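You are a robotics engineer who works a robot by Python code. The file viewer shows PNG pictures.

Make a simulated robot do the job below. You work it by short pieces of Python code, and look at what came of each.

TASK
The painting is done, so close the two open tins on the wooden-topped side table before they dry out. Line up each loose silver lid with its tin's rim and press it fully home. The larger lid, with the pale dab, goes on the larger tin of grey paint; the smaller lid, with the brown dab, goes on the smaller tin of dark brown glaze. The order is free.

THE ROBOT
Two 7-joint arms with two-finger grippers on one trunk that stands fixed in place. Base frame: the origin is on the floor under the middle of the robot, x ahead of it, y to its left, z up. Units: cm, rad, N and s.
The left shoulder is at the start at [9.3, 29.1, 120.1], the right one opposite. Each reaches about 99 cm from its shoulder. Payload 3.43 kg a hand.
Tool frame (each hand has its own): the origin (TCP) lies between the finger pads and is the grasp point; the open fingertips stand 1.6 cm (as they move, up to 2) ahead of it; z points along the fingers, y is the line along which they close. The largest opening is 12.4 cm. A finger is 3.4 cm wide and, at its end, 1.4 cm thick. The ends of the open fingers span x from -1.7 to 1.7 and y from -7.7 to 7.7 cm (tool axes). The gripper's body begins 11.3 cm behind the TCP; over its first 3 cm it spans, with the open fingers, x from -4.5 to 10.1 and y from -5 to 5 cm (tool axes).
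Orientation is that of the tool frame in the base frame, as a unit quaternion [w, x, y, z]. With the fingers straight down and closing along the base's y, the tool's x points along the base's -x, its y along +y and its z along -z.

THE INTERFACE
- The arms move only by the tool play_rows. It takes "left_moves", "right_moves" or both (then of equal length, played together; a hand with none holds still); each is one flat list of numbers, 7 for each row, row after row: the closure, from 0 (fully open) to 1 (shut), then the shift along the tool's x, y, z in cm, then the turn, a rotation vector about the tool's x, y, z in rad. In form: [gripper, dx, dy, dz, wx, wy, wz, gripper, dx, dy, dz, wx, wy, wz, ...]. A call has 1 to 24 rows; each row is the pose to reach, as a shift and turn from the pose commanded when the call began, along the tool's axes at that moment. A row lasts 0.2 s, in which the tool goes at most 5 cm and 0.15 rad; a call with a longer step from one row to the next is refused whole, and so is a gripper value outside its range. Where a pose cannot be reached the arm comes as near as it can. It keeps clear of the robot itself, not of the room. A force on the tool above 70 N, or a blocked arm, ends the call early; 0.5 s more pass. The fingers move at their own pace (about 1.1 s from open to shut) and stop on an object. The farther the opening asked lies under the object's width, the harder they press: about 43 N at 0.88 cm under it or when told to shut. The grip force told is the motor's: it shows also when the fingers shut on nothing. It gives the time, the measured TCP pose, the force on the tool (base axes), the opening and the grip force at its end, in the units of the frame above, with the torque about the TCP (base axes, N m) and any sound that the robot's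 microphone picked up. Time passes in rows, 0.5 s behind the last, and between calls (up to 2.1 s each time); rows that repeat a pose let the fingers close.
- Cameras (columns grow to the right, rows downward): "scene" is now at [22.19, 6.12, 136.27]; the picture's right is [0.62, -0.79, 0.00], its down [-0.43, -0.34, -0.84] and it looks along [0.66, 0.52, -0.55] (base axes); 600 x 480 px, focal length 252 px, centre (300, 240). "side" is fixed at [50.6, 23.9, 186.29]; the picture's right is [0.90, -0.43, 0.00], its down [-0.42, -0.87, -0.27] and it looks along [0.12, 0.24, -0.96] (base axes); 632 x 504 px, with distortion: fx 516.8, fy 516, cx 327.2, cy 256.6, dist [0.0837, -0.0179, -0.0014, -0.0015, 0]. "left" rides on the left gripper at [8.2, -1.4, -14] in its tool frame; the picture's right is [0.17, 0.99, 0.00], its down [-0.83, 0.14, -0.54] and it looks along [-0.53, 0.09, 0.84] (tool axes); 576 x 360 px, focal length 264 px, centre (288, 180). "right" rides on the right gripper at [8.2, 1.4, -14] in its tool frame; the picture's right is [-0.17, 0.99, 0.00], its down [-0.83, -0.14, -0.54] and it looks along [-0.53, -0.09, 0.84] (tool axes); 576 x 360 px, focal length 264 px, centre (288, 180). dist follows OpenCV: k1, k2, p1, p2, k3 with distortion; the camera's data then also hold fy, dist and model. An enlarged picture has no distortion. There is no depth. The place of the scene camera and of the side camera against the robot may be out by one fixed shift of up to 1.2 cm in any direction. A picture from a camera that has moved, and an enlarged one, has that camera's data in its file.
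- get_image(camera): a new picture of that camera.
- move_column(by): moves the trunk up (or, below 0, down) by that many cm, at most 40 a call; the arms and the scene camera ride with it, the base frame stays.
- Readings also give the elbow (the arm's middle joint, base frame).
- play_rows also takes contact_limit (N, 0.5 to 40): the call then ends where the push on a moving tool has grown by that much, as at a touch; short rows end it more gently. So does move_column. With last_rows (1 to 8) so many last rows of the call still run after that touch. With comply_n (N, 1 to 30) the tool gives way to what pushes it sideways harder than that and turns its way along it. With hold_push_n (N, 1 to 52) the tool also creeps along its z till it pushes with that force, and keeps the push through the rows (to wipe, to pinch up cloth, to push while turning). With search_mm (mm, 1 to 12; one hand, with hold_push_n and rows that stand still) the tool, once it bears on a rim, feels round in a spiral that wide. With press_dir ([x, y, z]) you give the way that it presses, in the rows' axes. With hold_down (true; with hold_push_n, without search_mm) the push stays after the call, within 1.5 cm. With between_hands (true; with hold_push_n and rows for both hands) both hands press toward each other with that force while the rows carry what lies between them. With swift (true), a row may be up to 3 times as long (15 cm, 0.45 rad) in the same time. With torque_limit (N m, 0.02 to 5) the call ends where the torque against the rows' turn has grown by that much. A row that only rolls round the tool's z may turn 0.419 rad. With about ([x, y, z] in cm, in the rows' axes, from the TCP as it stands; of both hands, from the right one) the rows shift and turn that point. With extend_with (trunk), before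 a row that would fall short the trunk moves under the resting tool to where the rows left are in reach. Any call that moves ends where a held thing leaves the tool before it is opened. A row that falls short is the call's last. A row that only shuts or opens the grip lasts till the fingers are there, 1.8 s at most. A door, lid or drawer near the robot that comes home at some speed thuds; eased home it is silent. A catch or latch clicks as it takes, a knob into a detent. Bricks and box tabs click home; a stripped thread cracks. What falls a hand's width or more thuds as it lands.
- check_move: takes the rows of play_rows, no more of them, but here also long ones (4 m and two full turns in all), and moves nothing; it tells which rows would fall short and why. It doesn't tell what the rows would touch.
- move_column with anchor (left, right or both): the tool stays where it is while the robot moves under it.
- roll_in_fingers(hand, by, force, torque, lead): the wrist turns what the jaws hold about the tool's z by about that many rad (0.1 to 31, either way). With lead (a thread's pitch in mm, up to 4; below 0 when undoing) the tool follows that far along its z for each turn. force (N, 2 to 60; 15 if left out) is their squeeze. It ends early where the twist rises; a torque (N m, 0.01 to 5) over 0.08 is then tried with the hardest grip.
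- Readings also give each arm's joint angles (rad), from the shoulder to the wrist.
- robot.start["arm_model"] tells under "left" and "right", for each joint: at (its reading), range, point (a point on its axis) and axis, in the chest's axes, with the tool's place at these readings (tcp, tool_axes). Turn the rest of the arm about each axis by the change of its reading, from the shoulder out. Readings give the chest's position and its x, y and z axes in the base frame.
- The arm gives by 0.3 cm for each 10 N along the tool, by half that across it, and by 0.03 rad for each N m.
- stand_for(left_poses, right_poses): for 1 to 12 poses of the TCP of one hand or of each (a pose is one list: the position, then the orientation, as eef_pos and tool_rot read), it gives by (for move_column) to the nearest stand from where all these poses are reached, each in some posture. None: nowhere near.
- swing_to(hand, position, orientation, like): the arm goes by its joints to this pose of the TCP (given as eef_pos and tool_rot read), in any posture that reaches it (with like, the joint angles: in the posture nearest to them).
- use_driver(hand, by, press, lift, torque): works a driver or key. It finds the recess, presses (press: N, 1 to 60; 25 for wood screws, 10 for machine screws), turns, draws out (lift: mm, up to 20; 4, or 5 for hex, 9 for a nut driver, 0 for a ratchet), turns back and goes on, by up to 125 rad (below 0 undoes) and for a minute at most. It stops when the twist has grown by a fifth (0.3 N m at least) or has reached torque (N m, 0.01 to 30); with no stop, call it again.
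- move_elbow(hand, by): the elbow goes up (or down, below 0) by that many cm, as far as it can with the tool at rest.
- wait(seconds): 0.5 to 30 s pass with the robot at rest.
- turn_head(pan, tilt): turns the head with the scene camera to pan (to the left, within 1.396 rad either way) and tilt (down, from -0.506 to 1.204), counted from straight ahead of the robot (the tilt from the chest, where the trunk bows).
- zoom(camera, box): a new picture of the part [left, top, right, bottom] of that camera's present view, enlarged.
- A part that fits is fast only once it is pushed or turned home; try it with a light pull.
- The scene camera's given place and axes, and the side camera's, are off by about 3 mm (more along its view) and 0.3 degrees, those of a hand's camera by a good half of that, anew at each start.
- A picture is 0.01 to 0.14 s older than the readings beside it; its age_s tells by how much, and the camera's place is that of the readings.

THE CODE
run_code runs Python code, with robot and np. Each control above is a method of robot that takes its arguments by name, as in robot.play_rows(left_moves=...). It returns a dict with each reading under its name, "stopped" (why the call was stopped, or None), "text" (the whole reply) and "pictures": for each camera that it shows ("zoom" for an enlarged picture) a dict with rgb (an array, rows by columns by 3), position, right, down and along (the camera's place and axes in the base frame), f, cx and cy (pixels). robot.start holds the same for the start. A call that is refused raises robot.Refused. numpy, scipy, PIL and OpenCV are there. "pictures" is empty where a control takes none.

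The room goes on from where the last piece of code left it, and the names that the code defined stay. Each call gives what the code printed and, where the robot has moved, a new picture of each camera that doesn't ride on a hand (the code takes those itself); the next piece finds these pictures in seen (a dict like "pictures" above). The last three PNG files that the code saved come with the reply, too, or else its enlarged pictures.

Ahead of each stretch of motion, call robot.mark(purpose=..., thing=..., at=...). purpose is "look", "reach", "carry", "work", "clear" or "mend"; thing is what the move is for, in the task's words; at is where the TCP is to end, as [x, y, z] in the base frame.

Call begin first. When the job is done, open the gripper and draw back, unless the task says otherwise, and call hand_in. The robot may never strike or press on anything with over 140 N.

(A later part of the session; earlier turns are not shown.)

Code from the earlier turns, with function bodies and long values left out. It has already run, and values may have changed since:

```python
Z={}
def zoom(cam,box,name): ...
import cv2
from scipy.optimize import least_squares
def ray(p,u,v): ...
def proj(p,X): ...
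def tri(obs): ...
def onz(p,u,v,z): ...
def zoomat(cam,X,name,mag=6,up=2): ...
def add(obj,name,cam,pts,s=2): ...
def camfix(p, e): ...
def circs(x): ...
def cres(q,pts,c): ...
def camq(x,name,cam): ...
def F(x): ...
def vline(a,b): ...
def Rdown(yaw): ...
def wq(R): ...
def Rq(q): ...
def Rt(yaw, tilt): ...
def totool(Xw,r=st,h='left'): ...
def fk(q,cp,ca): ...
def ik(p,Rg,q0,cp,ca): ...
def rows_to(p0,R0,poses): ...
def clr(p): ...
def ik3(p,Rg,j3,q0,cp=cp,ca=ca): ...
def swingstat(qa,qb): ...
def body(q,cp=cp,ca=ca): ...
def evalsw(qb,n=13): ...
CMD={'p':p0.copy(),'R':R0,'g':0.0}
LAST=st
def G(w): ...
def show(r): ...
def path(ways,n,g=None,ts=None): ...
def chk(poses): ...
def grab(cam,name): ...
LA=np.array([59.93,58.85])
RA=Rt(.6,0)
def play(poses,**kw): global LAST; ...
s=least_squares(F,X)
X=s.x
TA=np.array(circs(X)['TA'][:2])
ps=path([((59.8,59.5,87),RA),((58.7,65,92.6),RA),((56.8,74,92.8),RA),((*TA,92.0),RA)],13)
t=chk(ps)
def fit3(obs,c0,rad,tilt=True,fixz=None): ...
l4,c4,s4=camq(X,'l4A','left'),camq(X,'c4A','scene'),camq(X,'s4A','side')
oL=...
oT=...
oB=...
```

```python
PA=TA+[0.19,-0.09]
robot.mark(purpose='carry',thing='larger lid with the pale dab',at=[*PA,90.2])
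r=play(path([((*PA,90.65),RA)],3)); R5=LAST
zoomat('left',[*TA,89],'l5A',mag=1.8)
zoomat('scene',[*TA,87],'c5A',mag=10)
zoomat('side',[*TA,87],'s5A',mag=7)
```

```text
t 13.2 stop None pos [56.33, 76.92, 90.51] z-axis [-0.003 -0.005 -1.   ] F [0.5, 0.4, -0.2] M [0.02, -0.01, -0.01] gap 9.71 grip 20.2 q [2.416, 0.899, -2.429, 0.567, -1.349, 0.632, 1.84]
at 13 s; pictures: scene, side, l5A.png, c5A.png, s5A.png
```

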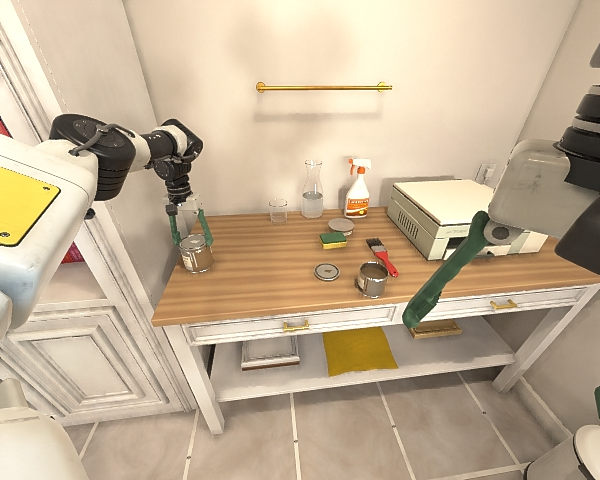

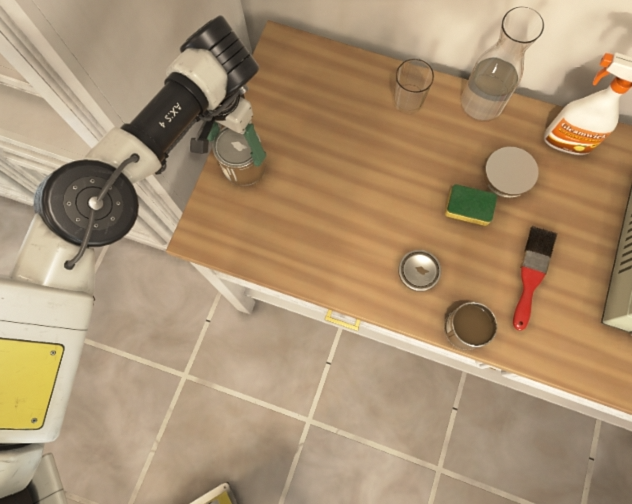

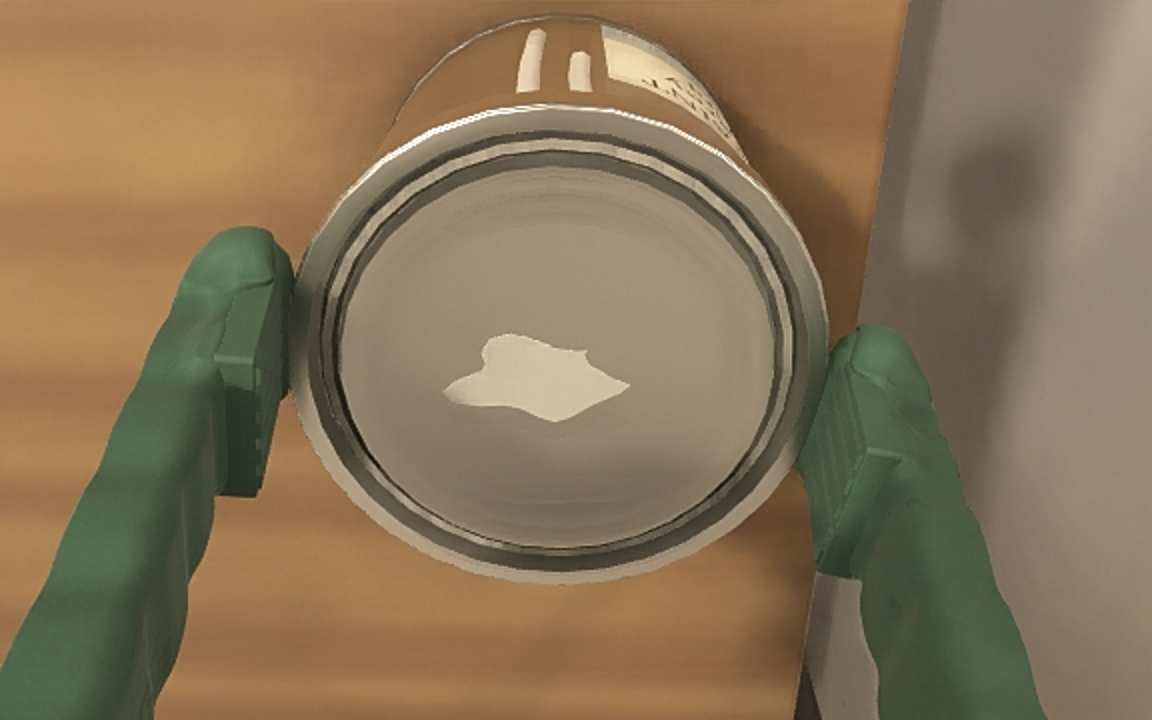

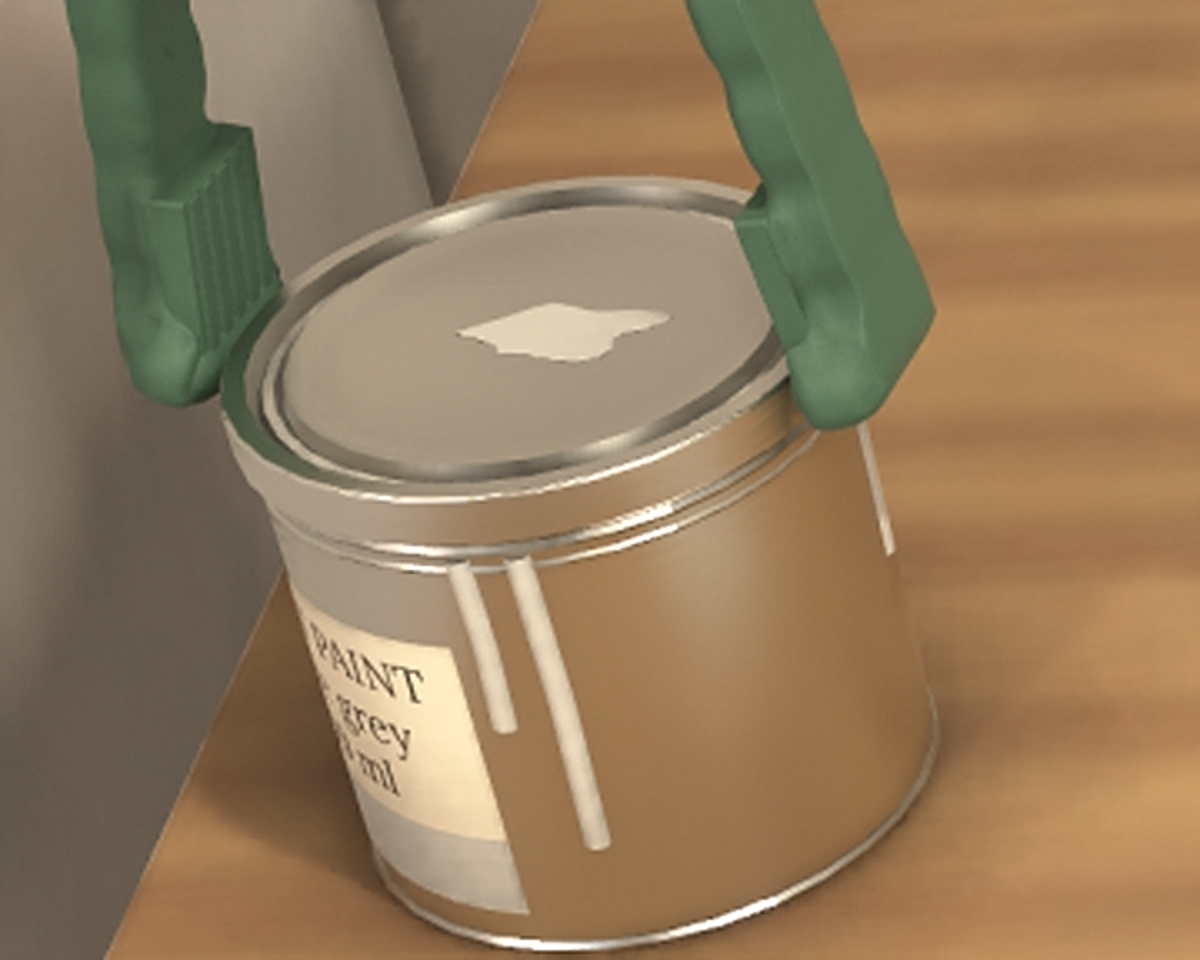

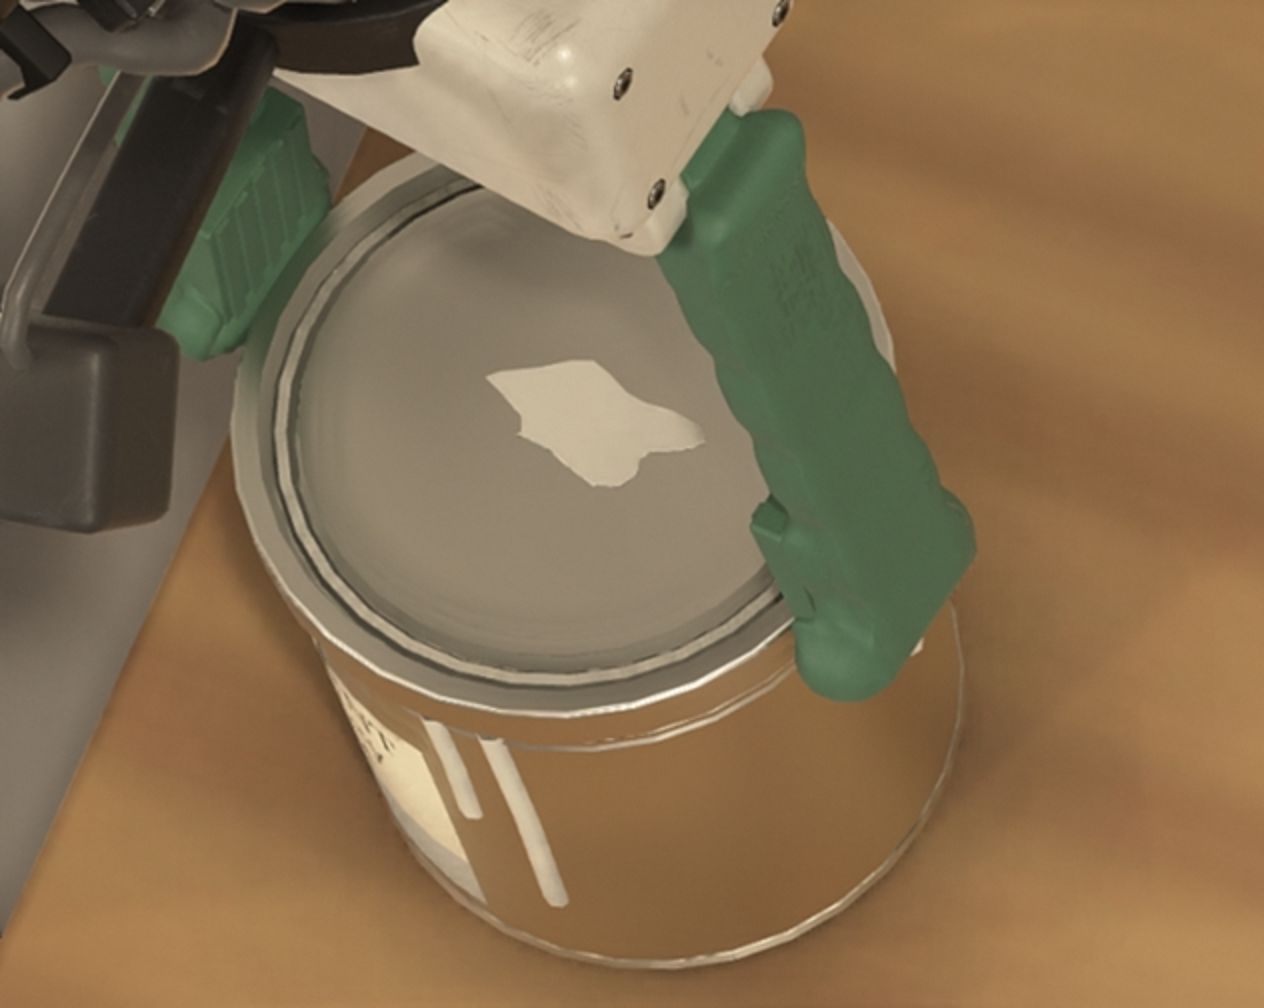

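```python
l5,c5,s5=camq(X,'l5A','left'),camq(X,'c5A','scene'),camq(X,'s5A','side')
print(Z['c5A']['position'],Z['c4A']['position'],Z['cTA']['position'],Z['c5A']['along'],Z['cTA']['along'])
def samepose(q,ref):
    q=dict(q)
    for k in ['position','right','down','along']: q[k]=ref[k]
    return q
c5f=samepose(c5,camq(X,'cTA','scene'))
pc=[(625,176),(730,185),(500,191),(390,226),(300,277),(222,375),(235,432),(310,483),(440,501),(570,487),(690,446),(780,392)]
psd=[(412,154),(335,207),(255,320),(232,430),(255,540),(330,637),(440,698),(560,716),(670,698),(780,636),(893,355),(850,247)]
for c in (c5,c5f):
    print('lid',fit3([(c,pc),(s5,psd)],[*TA,89.6],4.867))
    print('bot',fit3([(c,[(385,880),(460,928),(570,946),(700,927),(820,876),(915,795),(937,730)])],[*TA,80.12],4.692,tilt=False,fixz=80.123))
print('bot0',fit3([(camq(X,'cTA','scene'),[(938,630),(900,708),(780,795),(680,828),(560,843),(470,830),(400,790)])],[*TA,80.12],4.692,tilt=False,fixz=80.123))
```

```text
[ 22.18   6.12 136.37] [ 22.16   6.11 136.39] [ 22.19   6.12 136.27] [ 0.66   0.516 -0.546] [ 0.66   0.516 -0.546]
lid (array([56.134, 77.047, 89.522,  0.   , -0.008]), 0.021)
bot (array([56.159, 77.113, 80.12 ,  0.   ,  0.   ]), 0.028)
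lid (array([56.135, 77.114, 89.401,  0.   , -0.009]), 0.019)
bot (array([56.087, 77.028, 80.12 ,  0.   ,  0.   ]), 0.026)
bot0 (array([56.142, 77.099, 80.12 ,  0.   ,  0.   ]), 0.016)
at 13 s; pictures: none, as the robot has not moved
```

```python
robot.mark(purpose='work',thing='larger lid on the tin of grey paint',at=[*PA,89.6])
r=play([(G(9.15),(*PA,z),RA) for z in np.arange(90.5,89.0,-0.15)],contact_limit=10); R6=LAST
zoomat('scene',[*TA,87],'c6A',mag=10)
zoomat('side',[*TA,87],'s6A',mag=7)
```

```text
t 14.8 stop stopped in row 5 (left hand): the force on the tool changed by as much as was asked; the commanded pose now lies on the row's line, as far along as the tool got pos [56.43, 77.0, 90.51] z-axis [-0.001 -0.004 -1.   ] F [0.9, 0.4, 2.5] M [-0.01, -0.01, 0.04] gap 9.71 grip 20.3 q [2.407, 0.892, -2.433, 0.552, -1.346, 0.642, 1.836]
["stopped in row 5 (left hand): the force on the tool changed by as much as was asked; the commanded pose now lies on the row's line, as far along as the tool got"]
at 15 s; pictures: scene, side, c6A.png, s6A.png
```

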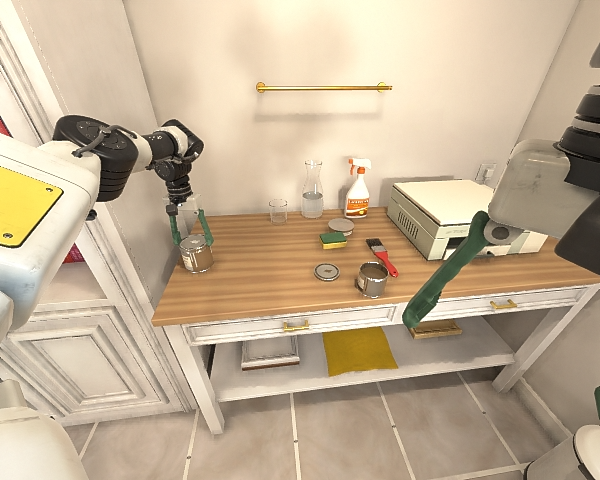

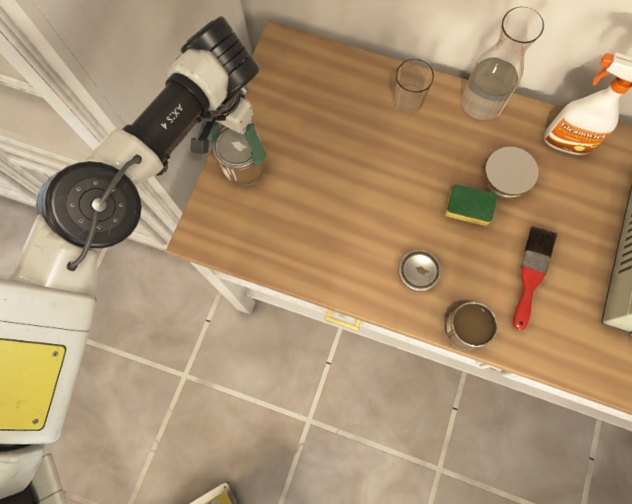

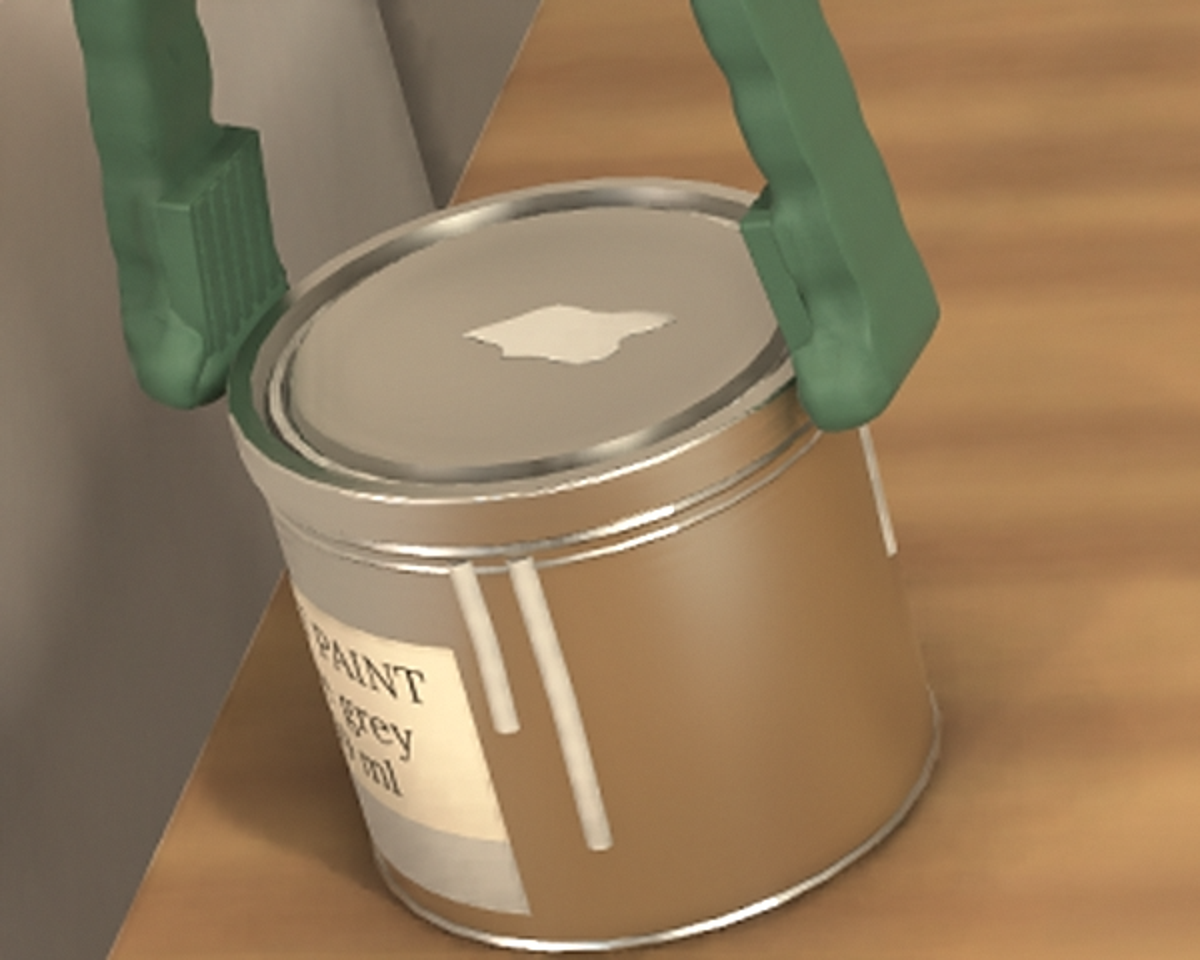

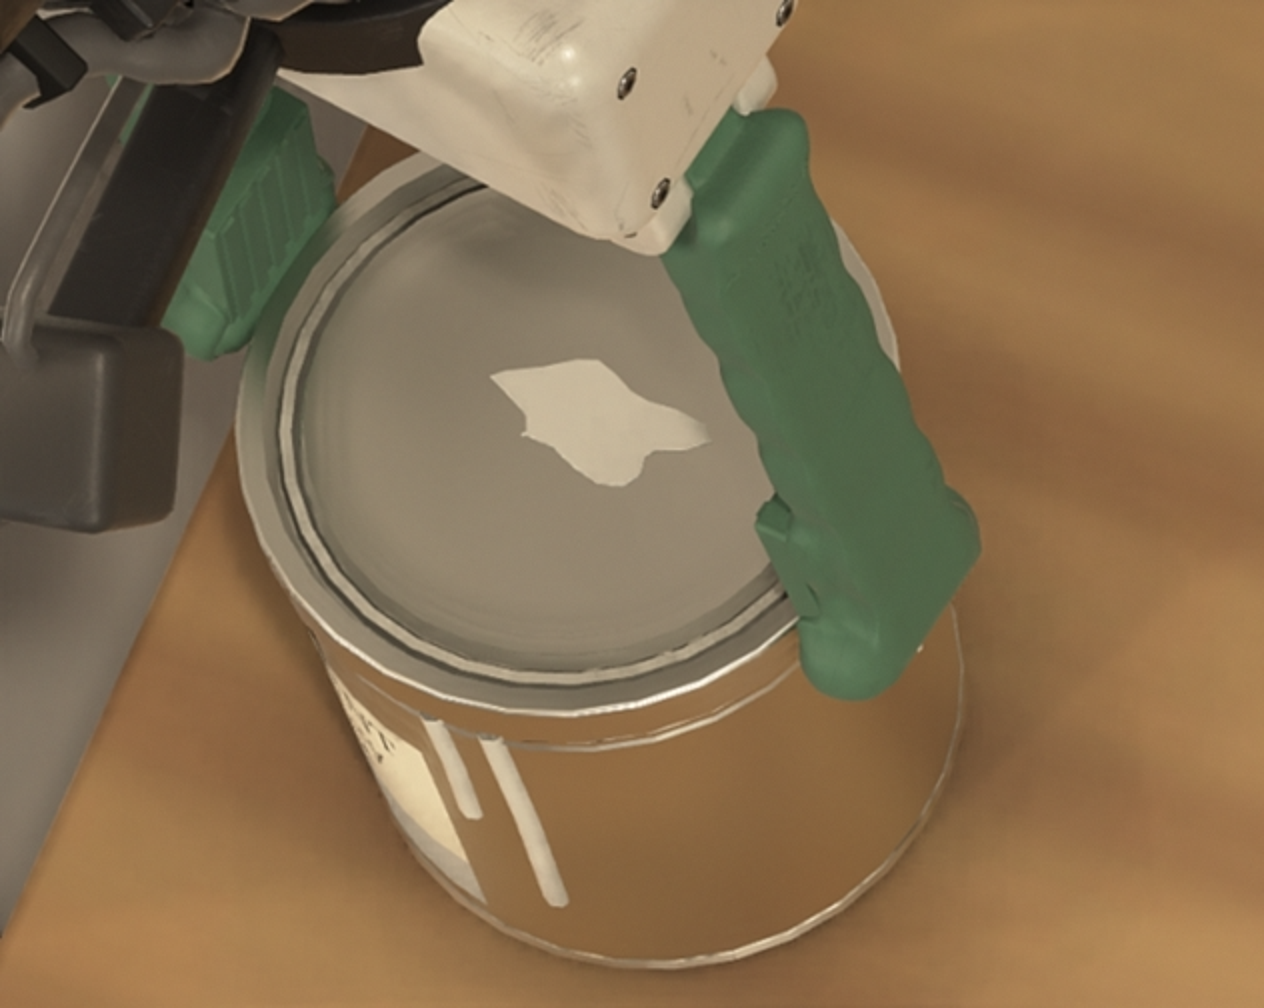

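```python
robot.mark(purpose='work',thing='larger lid on the tin of grey paint',at=[*PA,89.8])
z0=CMD['p'][2]
r=play([(G(8.3),(*PA,z0-0.18*k),RA) for k in range(1,13)],contact_limit=38); R7=LAST
zoomat('scene',[*TA,87],'c7A',mag=10)
zoomat('side',[*TA,87],'s7A',mag=7)
zoomat('left',[*TA,89],'l7A',mag=1.8)
```

```text
t 17.5 stop None pos [56.39, 76.81, 90.1] z-axis [ 0.012  0.01  -1.   ] F [-3.3, 3.6, 39.2] M [0.19, 0.05, 0.07] gap 9.65 grip 41.6 q [2.395, 0.904, -2.398, 0.565, -1.332, 0.607, 1.854]
['heard: snap']
at 18 s; pictures: scene, side, c7A.png, s7A.png, l7A.png
```

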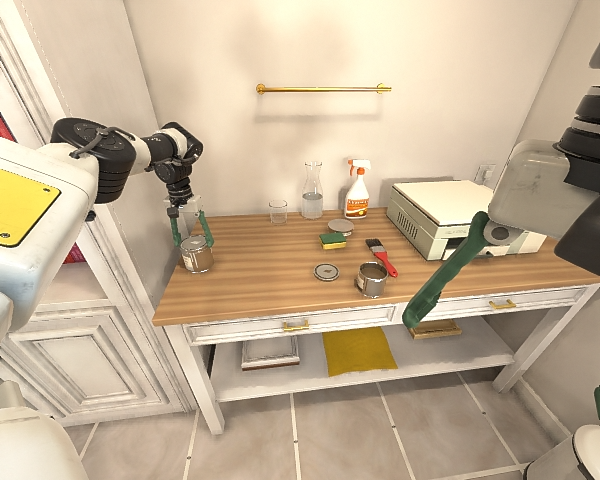

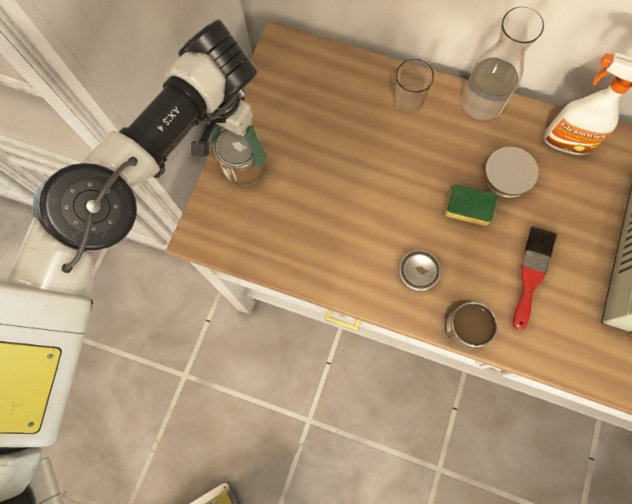

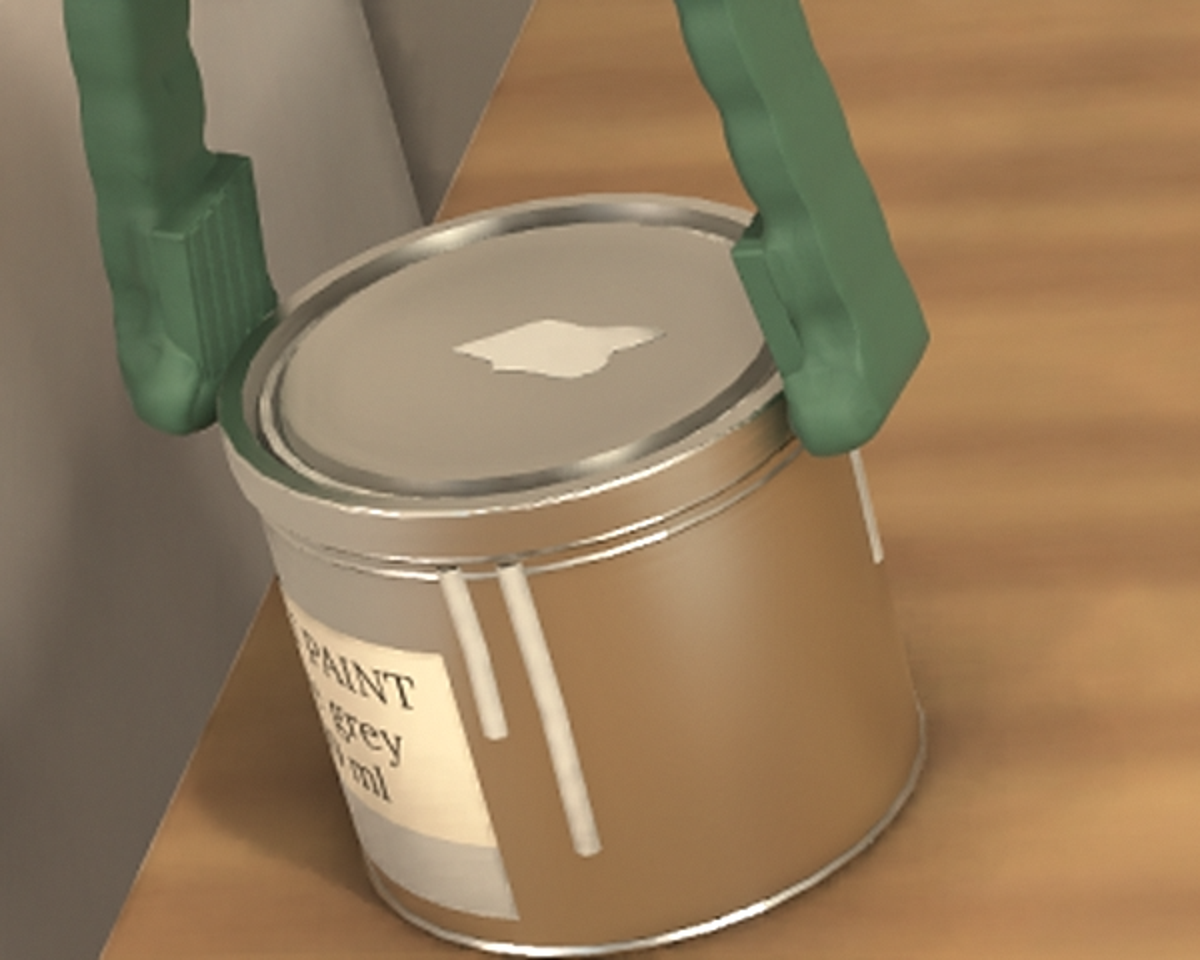

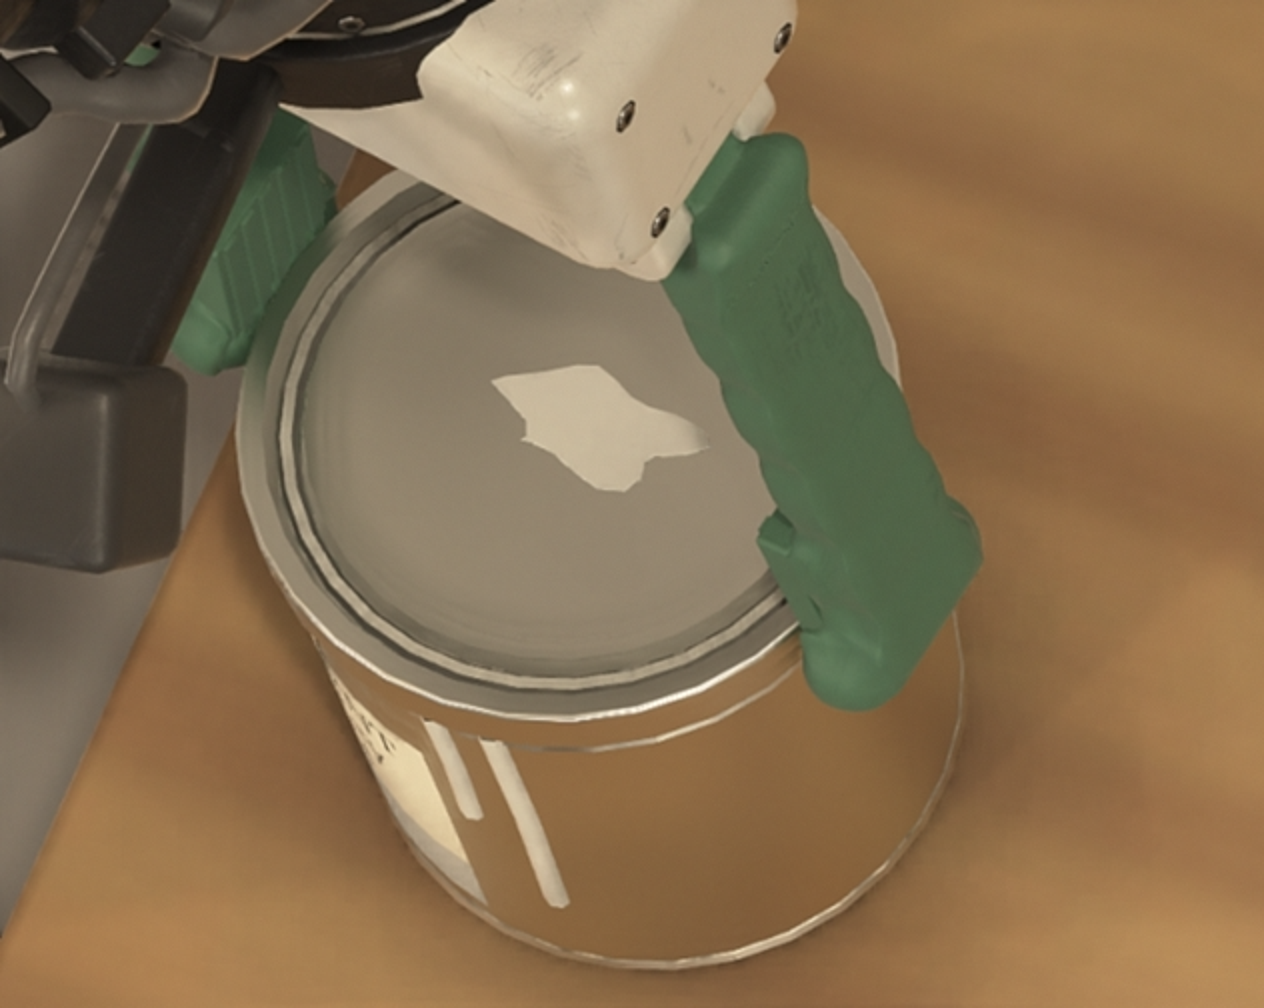

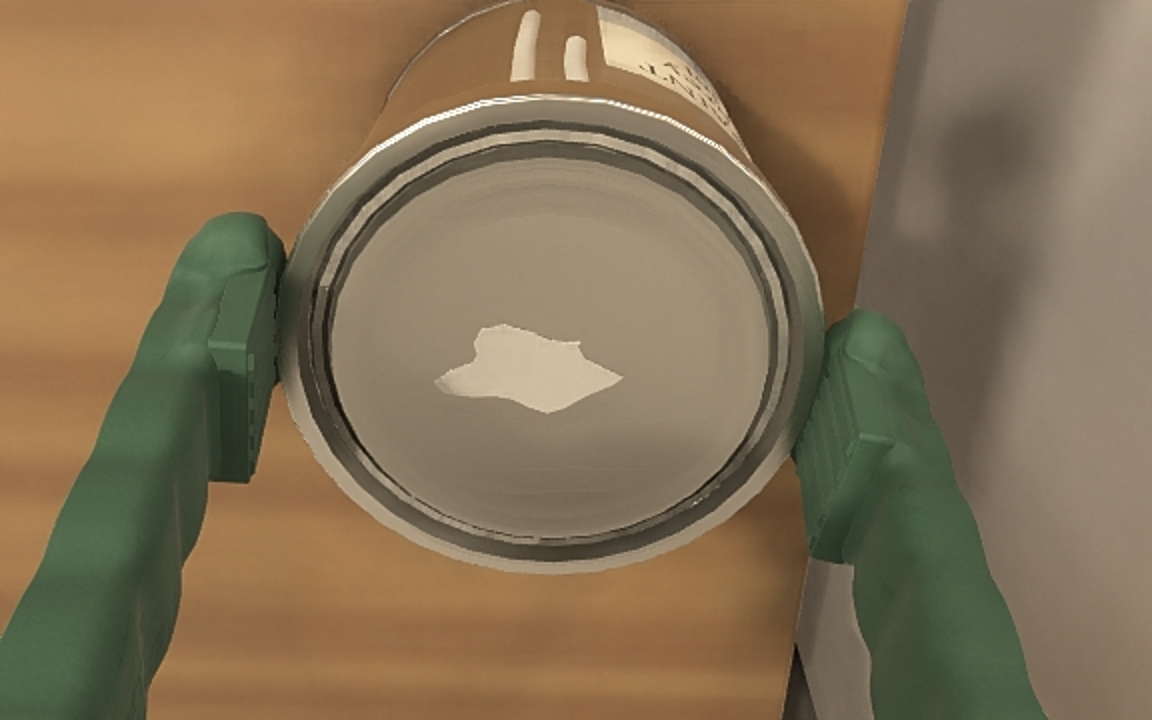

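```python
z1=CMD['p'][2]
r=play([(G(8.3),(*PA,z1-0.2*k),RA) for k in range(1,4)]); R8=LAST
zoomat('scene',[*TA,88.5],'c8A',mag=14)
zoomat('side',[*TA,87],'s8A',mag=7)
def shift(a,b,box):
    l,t,rr,bb=[v//2 for v in box]
    A=cv2.cvtColor(Z[a]['rgb'],cv2.COLOR_RGB2GRAY).astype(np.float32)[t:bb,l:rr];B=cv2.cvtColor(Z[b]['rgb'],cv2.COLOR_RGB2GRAY).astype(np.float32)[t:bb,l:rr]
    W=np.eye(2,3,dtype=np.float32); _,W=cv2.findTransformECC(A,B,W,cv2.MOTION_TRANSLATION); return W[:,2]
print(shift('s6A','s7A',(460,330,730,520)),shift('s7A','s8A',(460,330,730,520)),'px per cm down',proj(Z['s8A'],[*TA,88.5])-proj(Z['s8A'],[*TA,89.5]))
```

```text
t 18.5 stop None pos [56.44, 76.91, 89.84] z-axis [ 0.009  0.011 -1.   ] F [-3.1, 4.4, 42.9] M [0.17, 0.07, 0.17] gap 9.65 grip 41.9 q [2.384, 0.908, -2.389, 0.565, -1.325, 0.602, 1.861]
[-0.305  2.737] [-0.001  0.061] px per cm down [[ 5.457 15.861]]
at 18 s; pictures: scene, side, c8A.png, s8A.png
```

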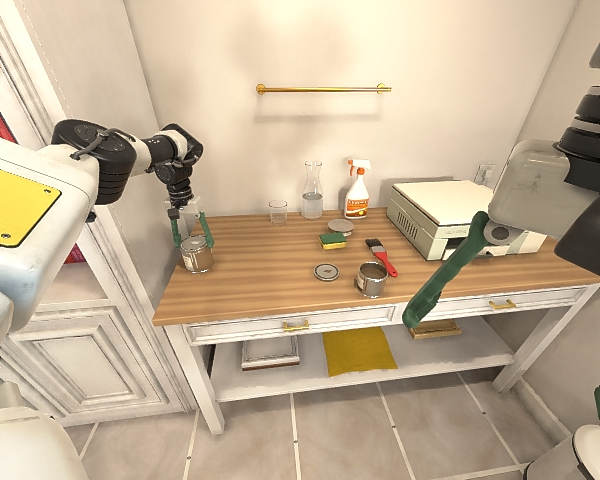

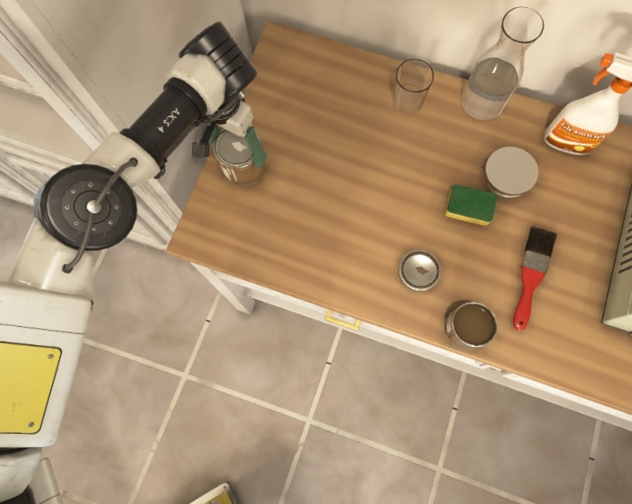

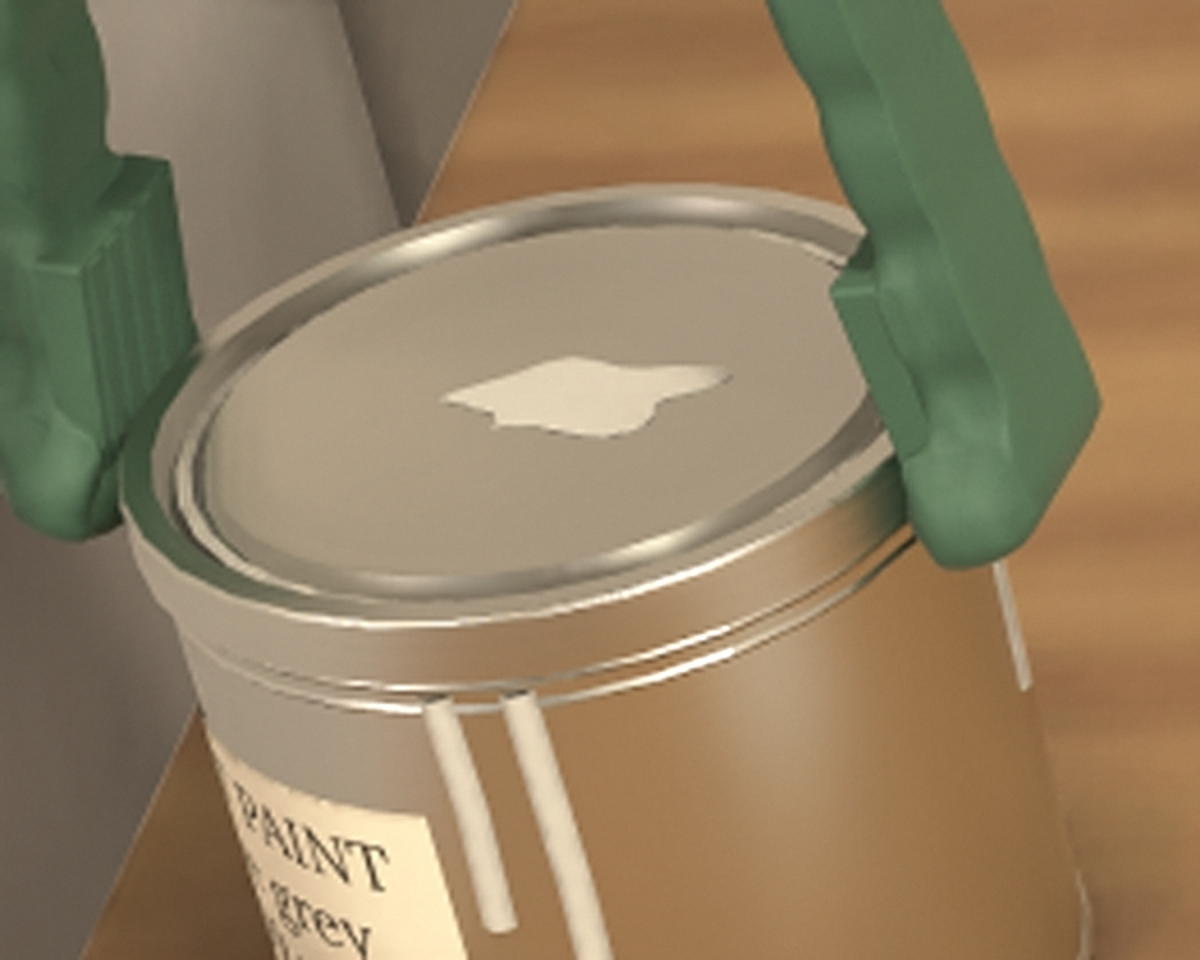

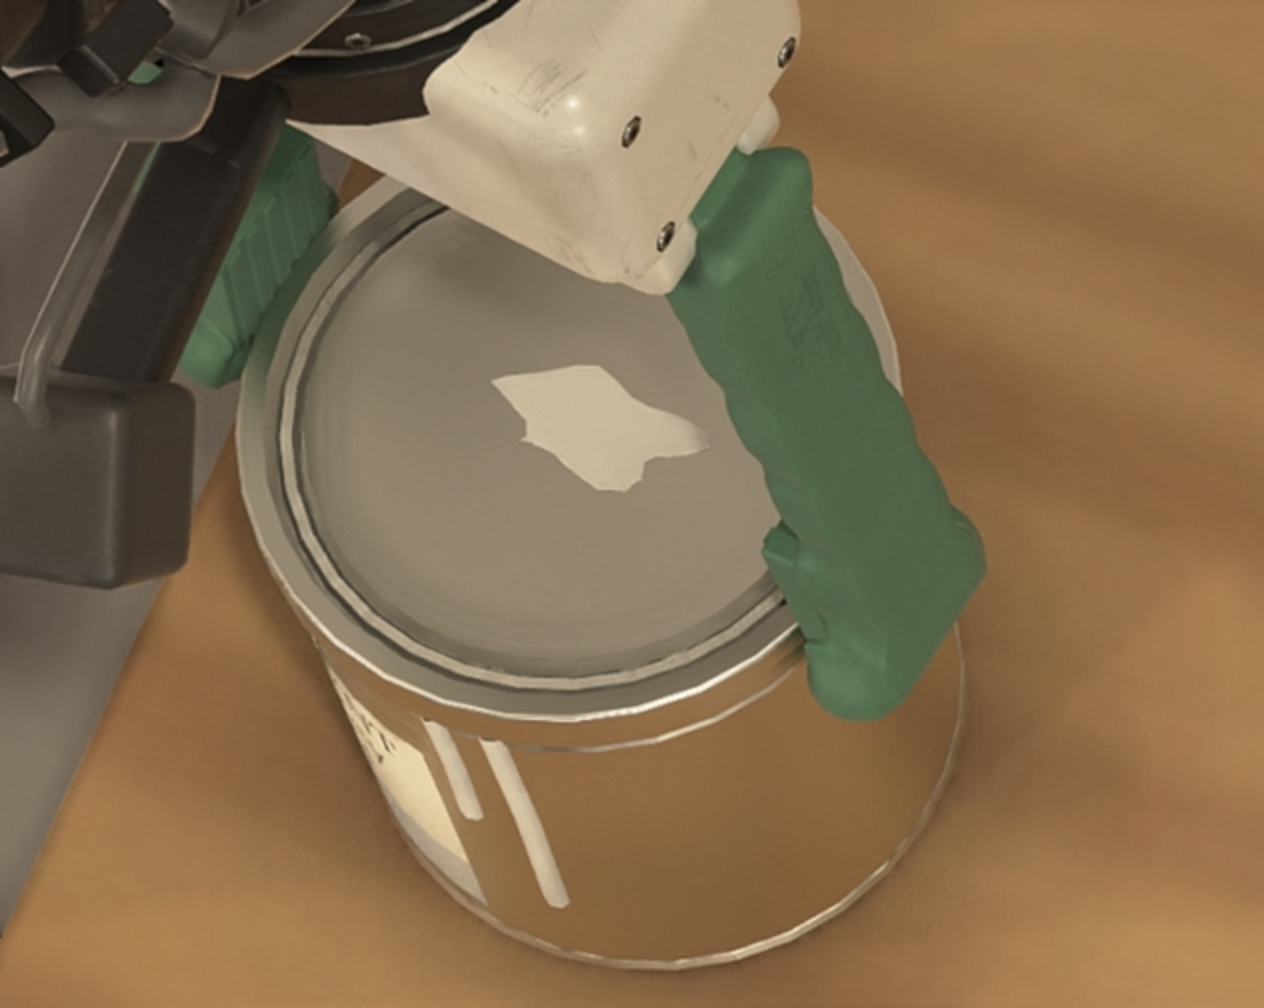

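```python
robot.mark(purpose='work',thing='larger lid on the tin of grey paint (light pull to check)',at=[*PA,90.1])
zc=CMD['p'][2]; print(zc)
r=play([(G(8.3),(*PA,z),RA) for z in [88.6,89.3,89.8,90.0,90.12]]); R9=LAST
zoomat('side',[*TA,87],'s9A',mag=7)
zoomat('scene',[*TA,86],'c9A',mag=9)
print('lid',shift('s8A','s9A',(460,330,730,520)),'tin',shift('s8A','s9A',(420,770,620,930)))
```

```text
87.75000000000001
t 19.7 stop None pos [56.3, 76.97, 89.85] z-axis [-0.003 -0.003 -1.   ] F [0.2, 0.8, -4.1] M [0.09, -0.02, 0.04] gap 9.65 grip 41.9 q [2.395, 0.904, -2.396, 0.56, -1.347, 0.613, 1.836]
lid [-1.108 -2.933] tin [-2.845 -1.374]
at 20 s; pictures: scene, side, s9A.png, c9A.png
```

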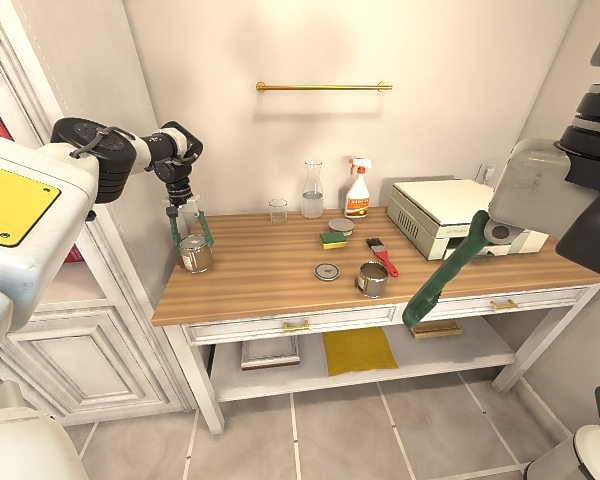

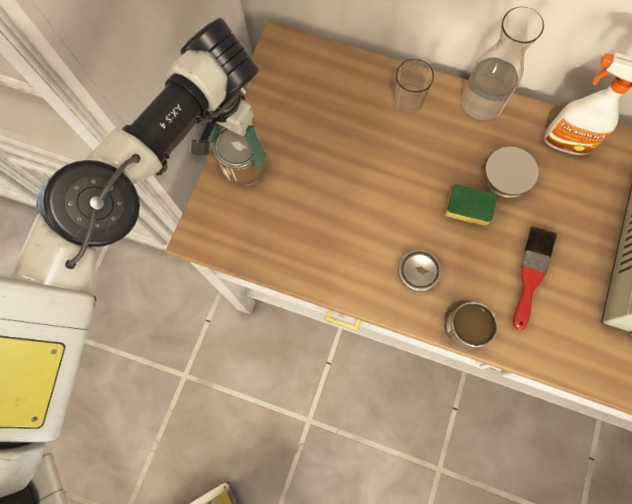

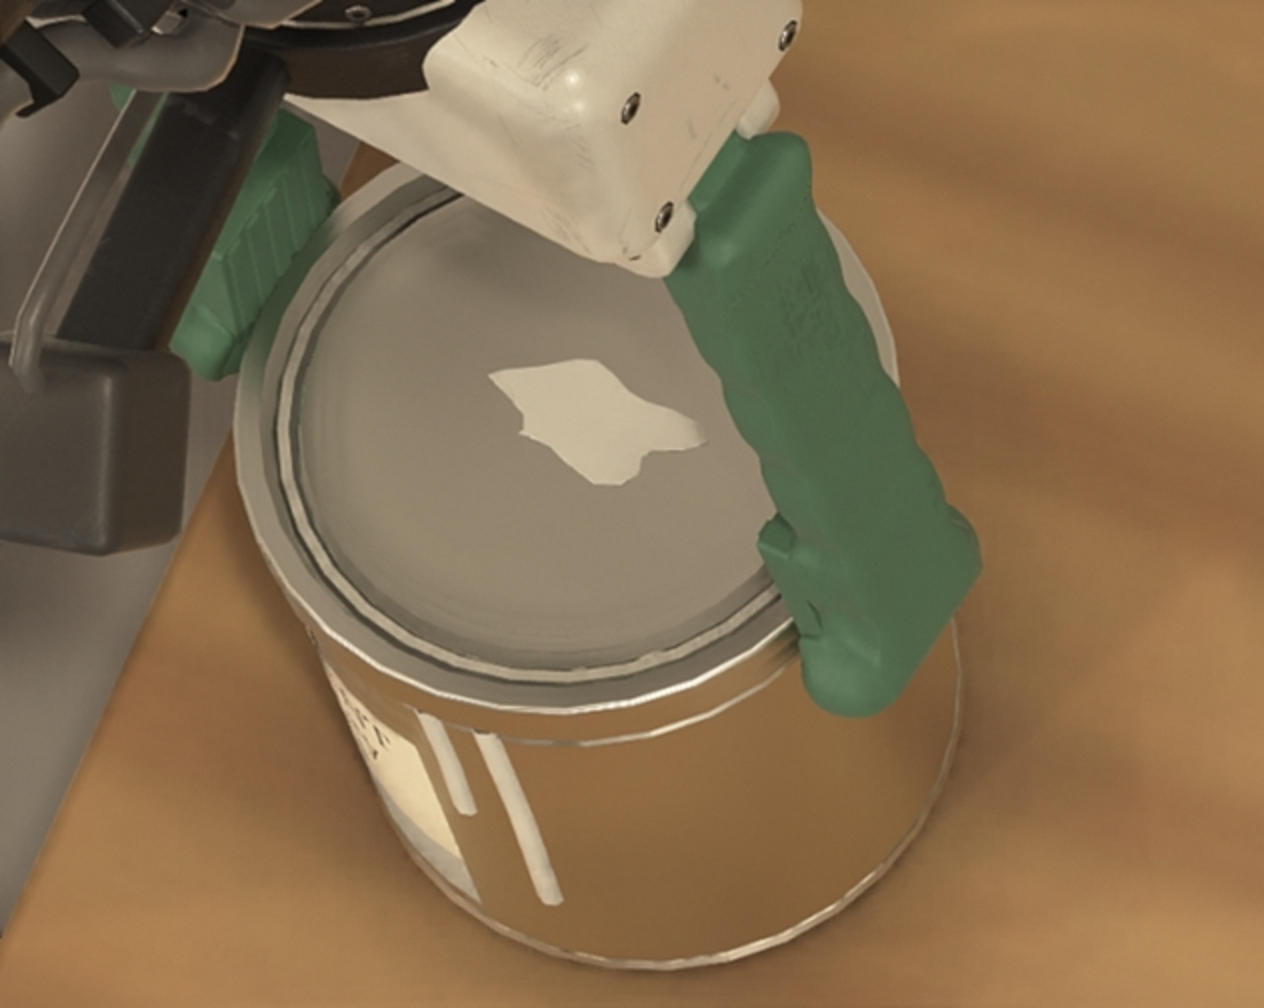

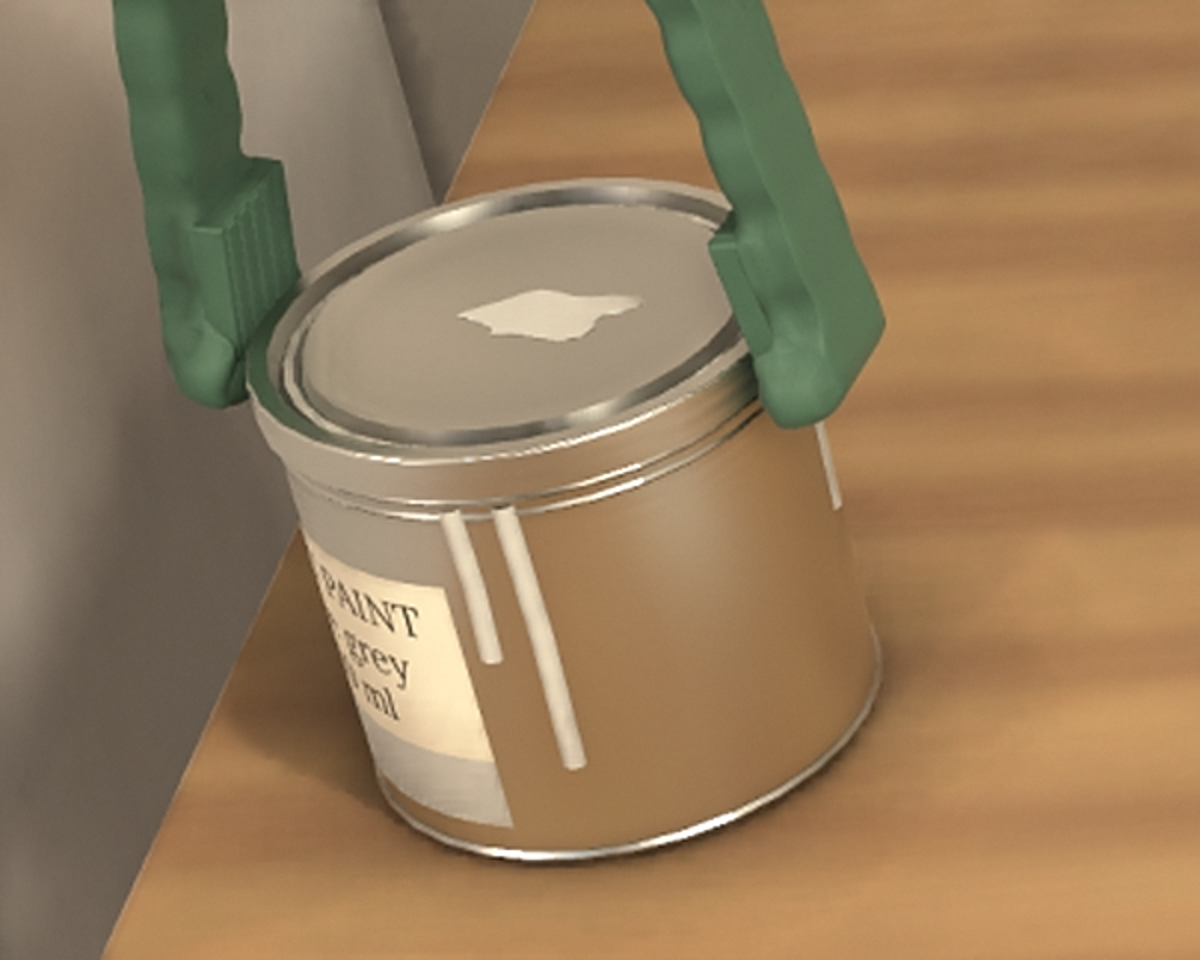

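```python
LB=np.array(circs(X)['LB'][:2]); TB=np.array(circs(X)['TB'][:2])
for via in [None,((66,52,95),Rt(.4,.6))]:
  for t in [0,0.05,0.1,0.13,0.16,0.2]:
    RB=Rt(0.0,t); zt=RB.as_matrix()[:,2]; off=-1.3*zt[:2]
    seq=[(0,(*PA,93),RA)]+([(0,)+via] if via else [])+[(0,(*(LB+off),87),RB),(0,(*(LB+off),81.9),RB),(0,(*(LB+off),90),RB),(0,(*(TB+off),91.5),RB),(0,(*(TB+off),86.3),RB),(0,(*(TB+off+[0.8,0]),88),RB)]
    print(bool(via),t,chk(seq)[:170])
```

```text
False 0 left hand would fall short: row 2, 3, 4, 5, 6, 7 (row 2: joint 3 at its end (1 is at the shoulder); short by 5.9 cm and 0.087 rad; another posture of the arm reaches the 
False 0.05 left hand would fall short: row 2, 3, 4, 5, 6, 7 (row 2: joint 3 at its end (1 is at the shoulder); short by 0.7 cm and 0.017 rad; another posture of the arm reaches the 
False 0.1 left hand would fall short: row 5, 6, 7 (row 5: joint 3 at its end (1 is at the shoulder); short by 3.7 cm and 0.0 rad; another posture of the arm reaches the last pose; 
False 0.13 left hand would fall short: row 7 (row 7: joint 3 at its end (1 is at the shoulder); short by 1.0 cm and 0.0 rad; another posture of the arm reaches the last pose; with e
False 0.16 every row is in reach
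False 0.2 every row is in reach
True 0 left hand would fall short: row 3, 4, 5, 6, 7, 8 (row 3: joint 3 at its end (1 is at the shoulder); short by 1.4 cm and 0.052 rad; another posture of the arm reaches the 
True 0.05 left hand would fall short: row 4, 5, 6, 7, 8 (row 4: joint 3 at its end (1 is at the shoulder); short by 3.4 cm and 0.0 rad; another posture of the arm reaches the last 
True 0.1 left hand would fall short: row 6, 7, 8 (row 6: joint 3 at its end (1 is at the shoulder); short by 2.5 cm and 0.0 rad; another posture of the arm reaches the last pose; 
True 0.13 left hand would fall short: row 8 (row 8: joint 3 at its end (1 is at the shoulder); short by 1.0 cm and 0.0 rad; another posture of the arm reaches the last pose; with e
True 0.16 every row is in reach
True 0.2 every row is in reach
at 20 s; pictures: scene, side
```

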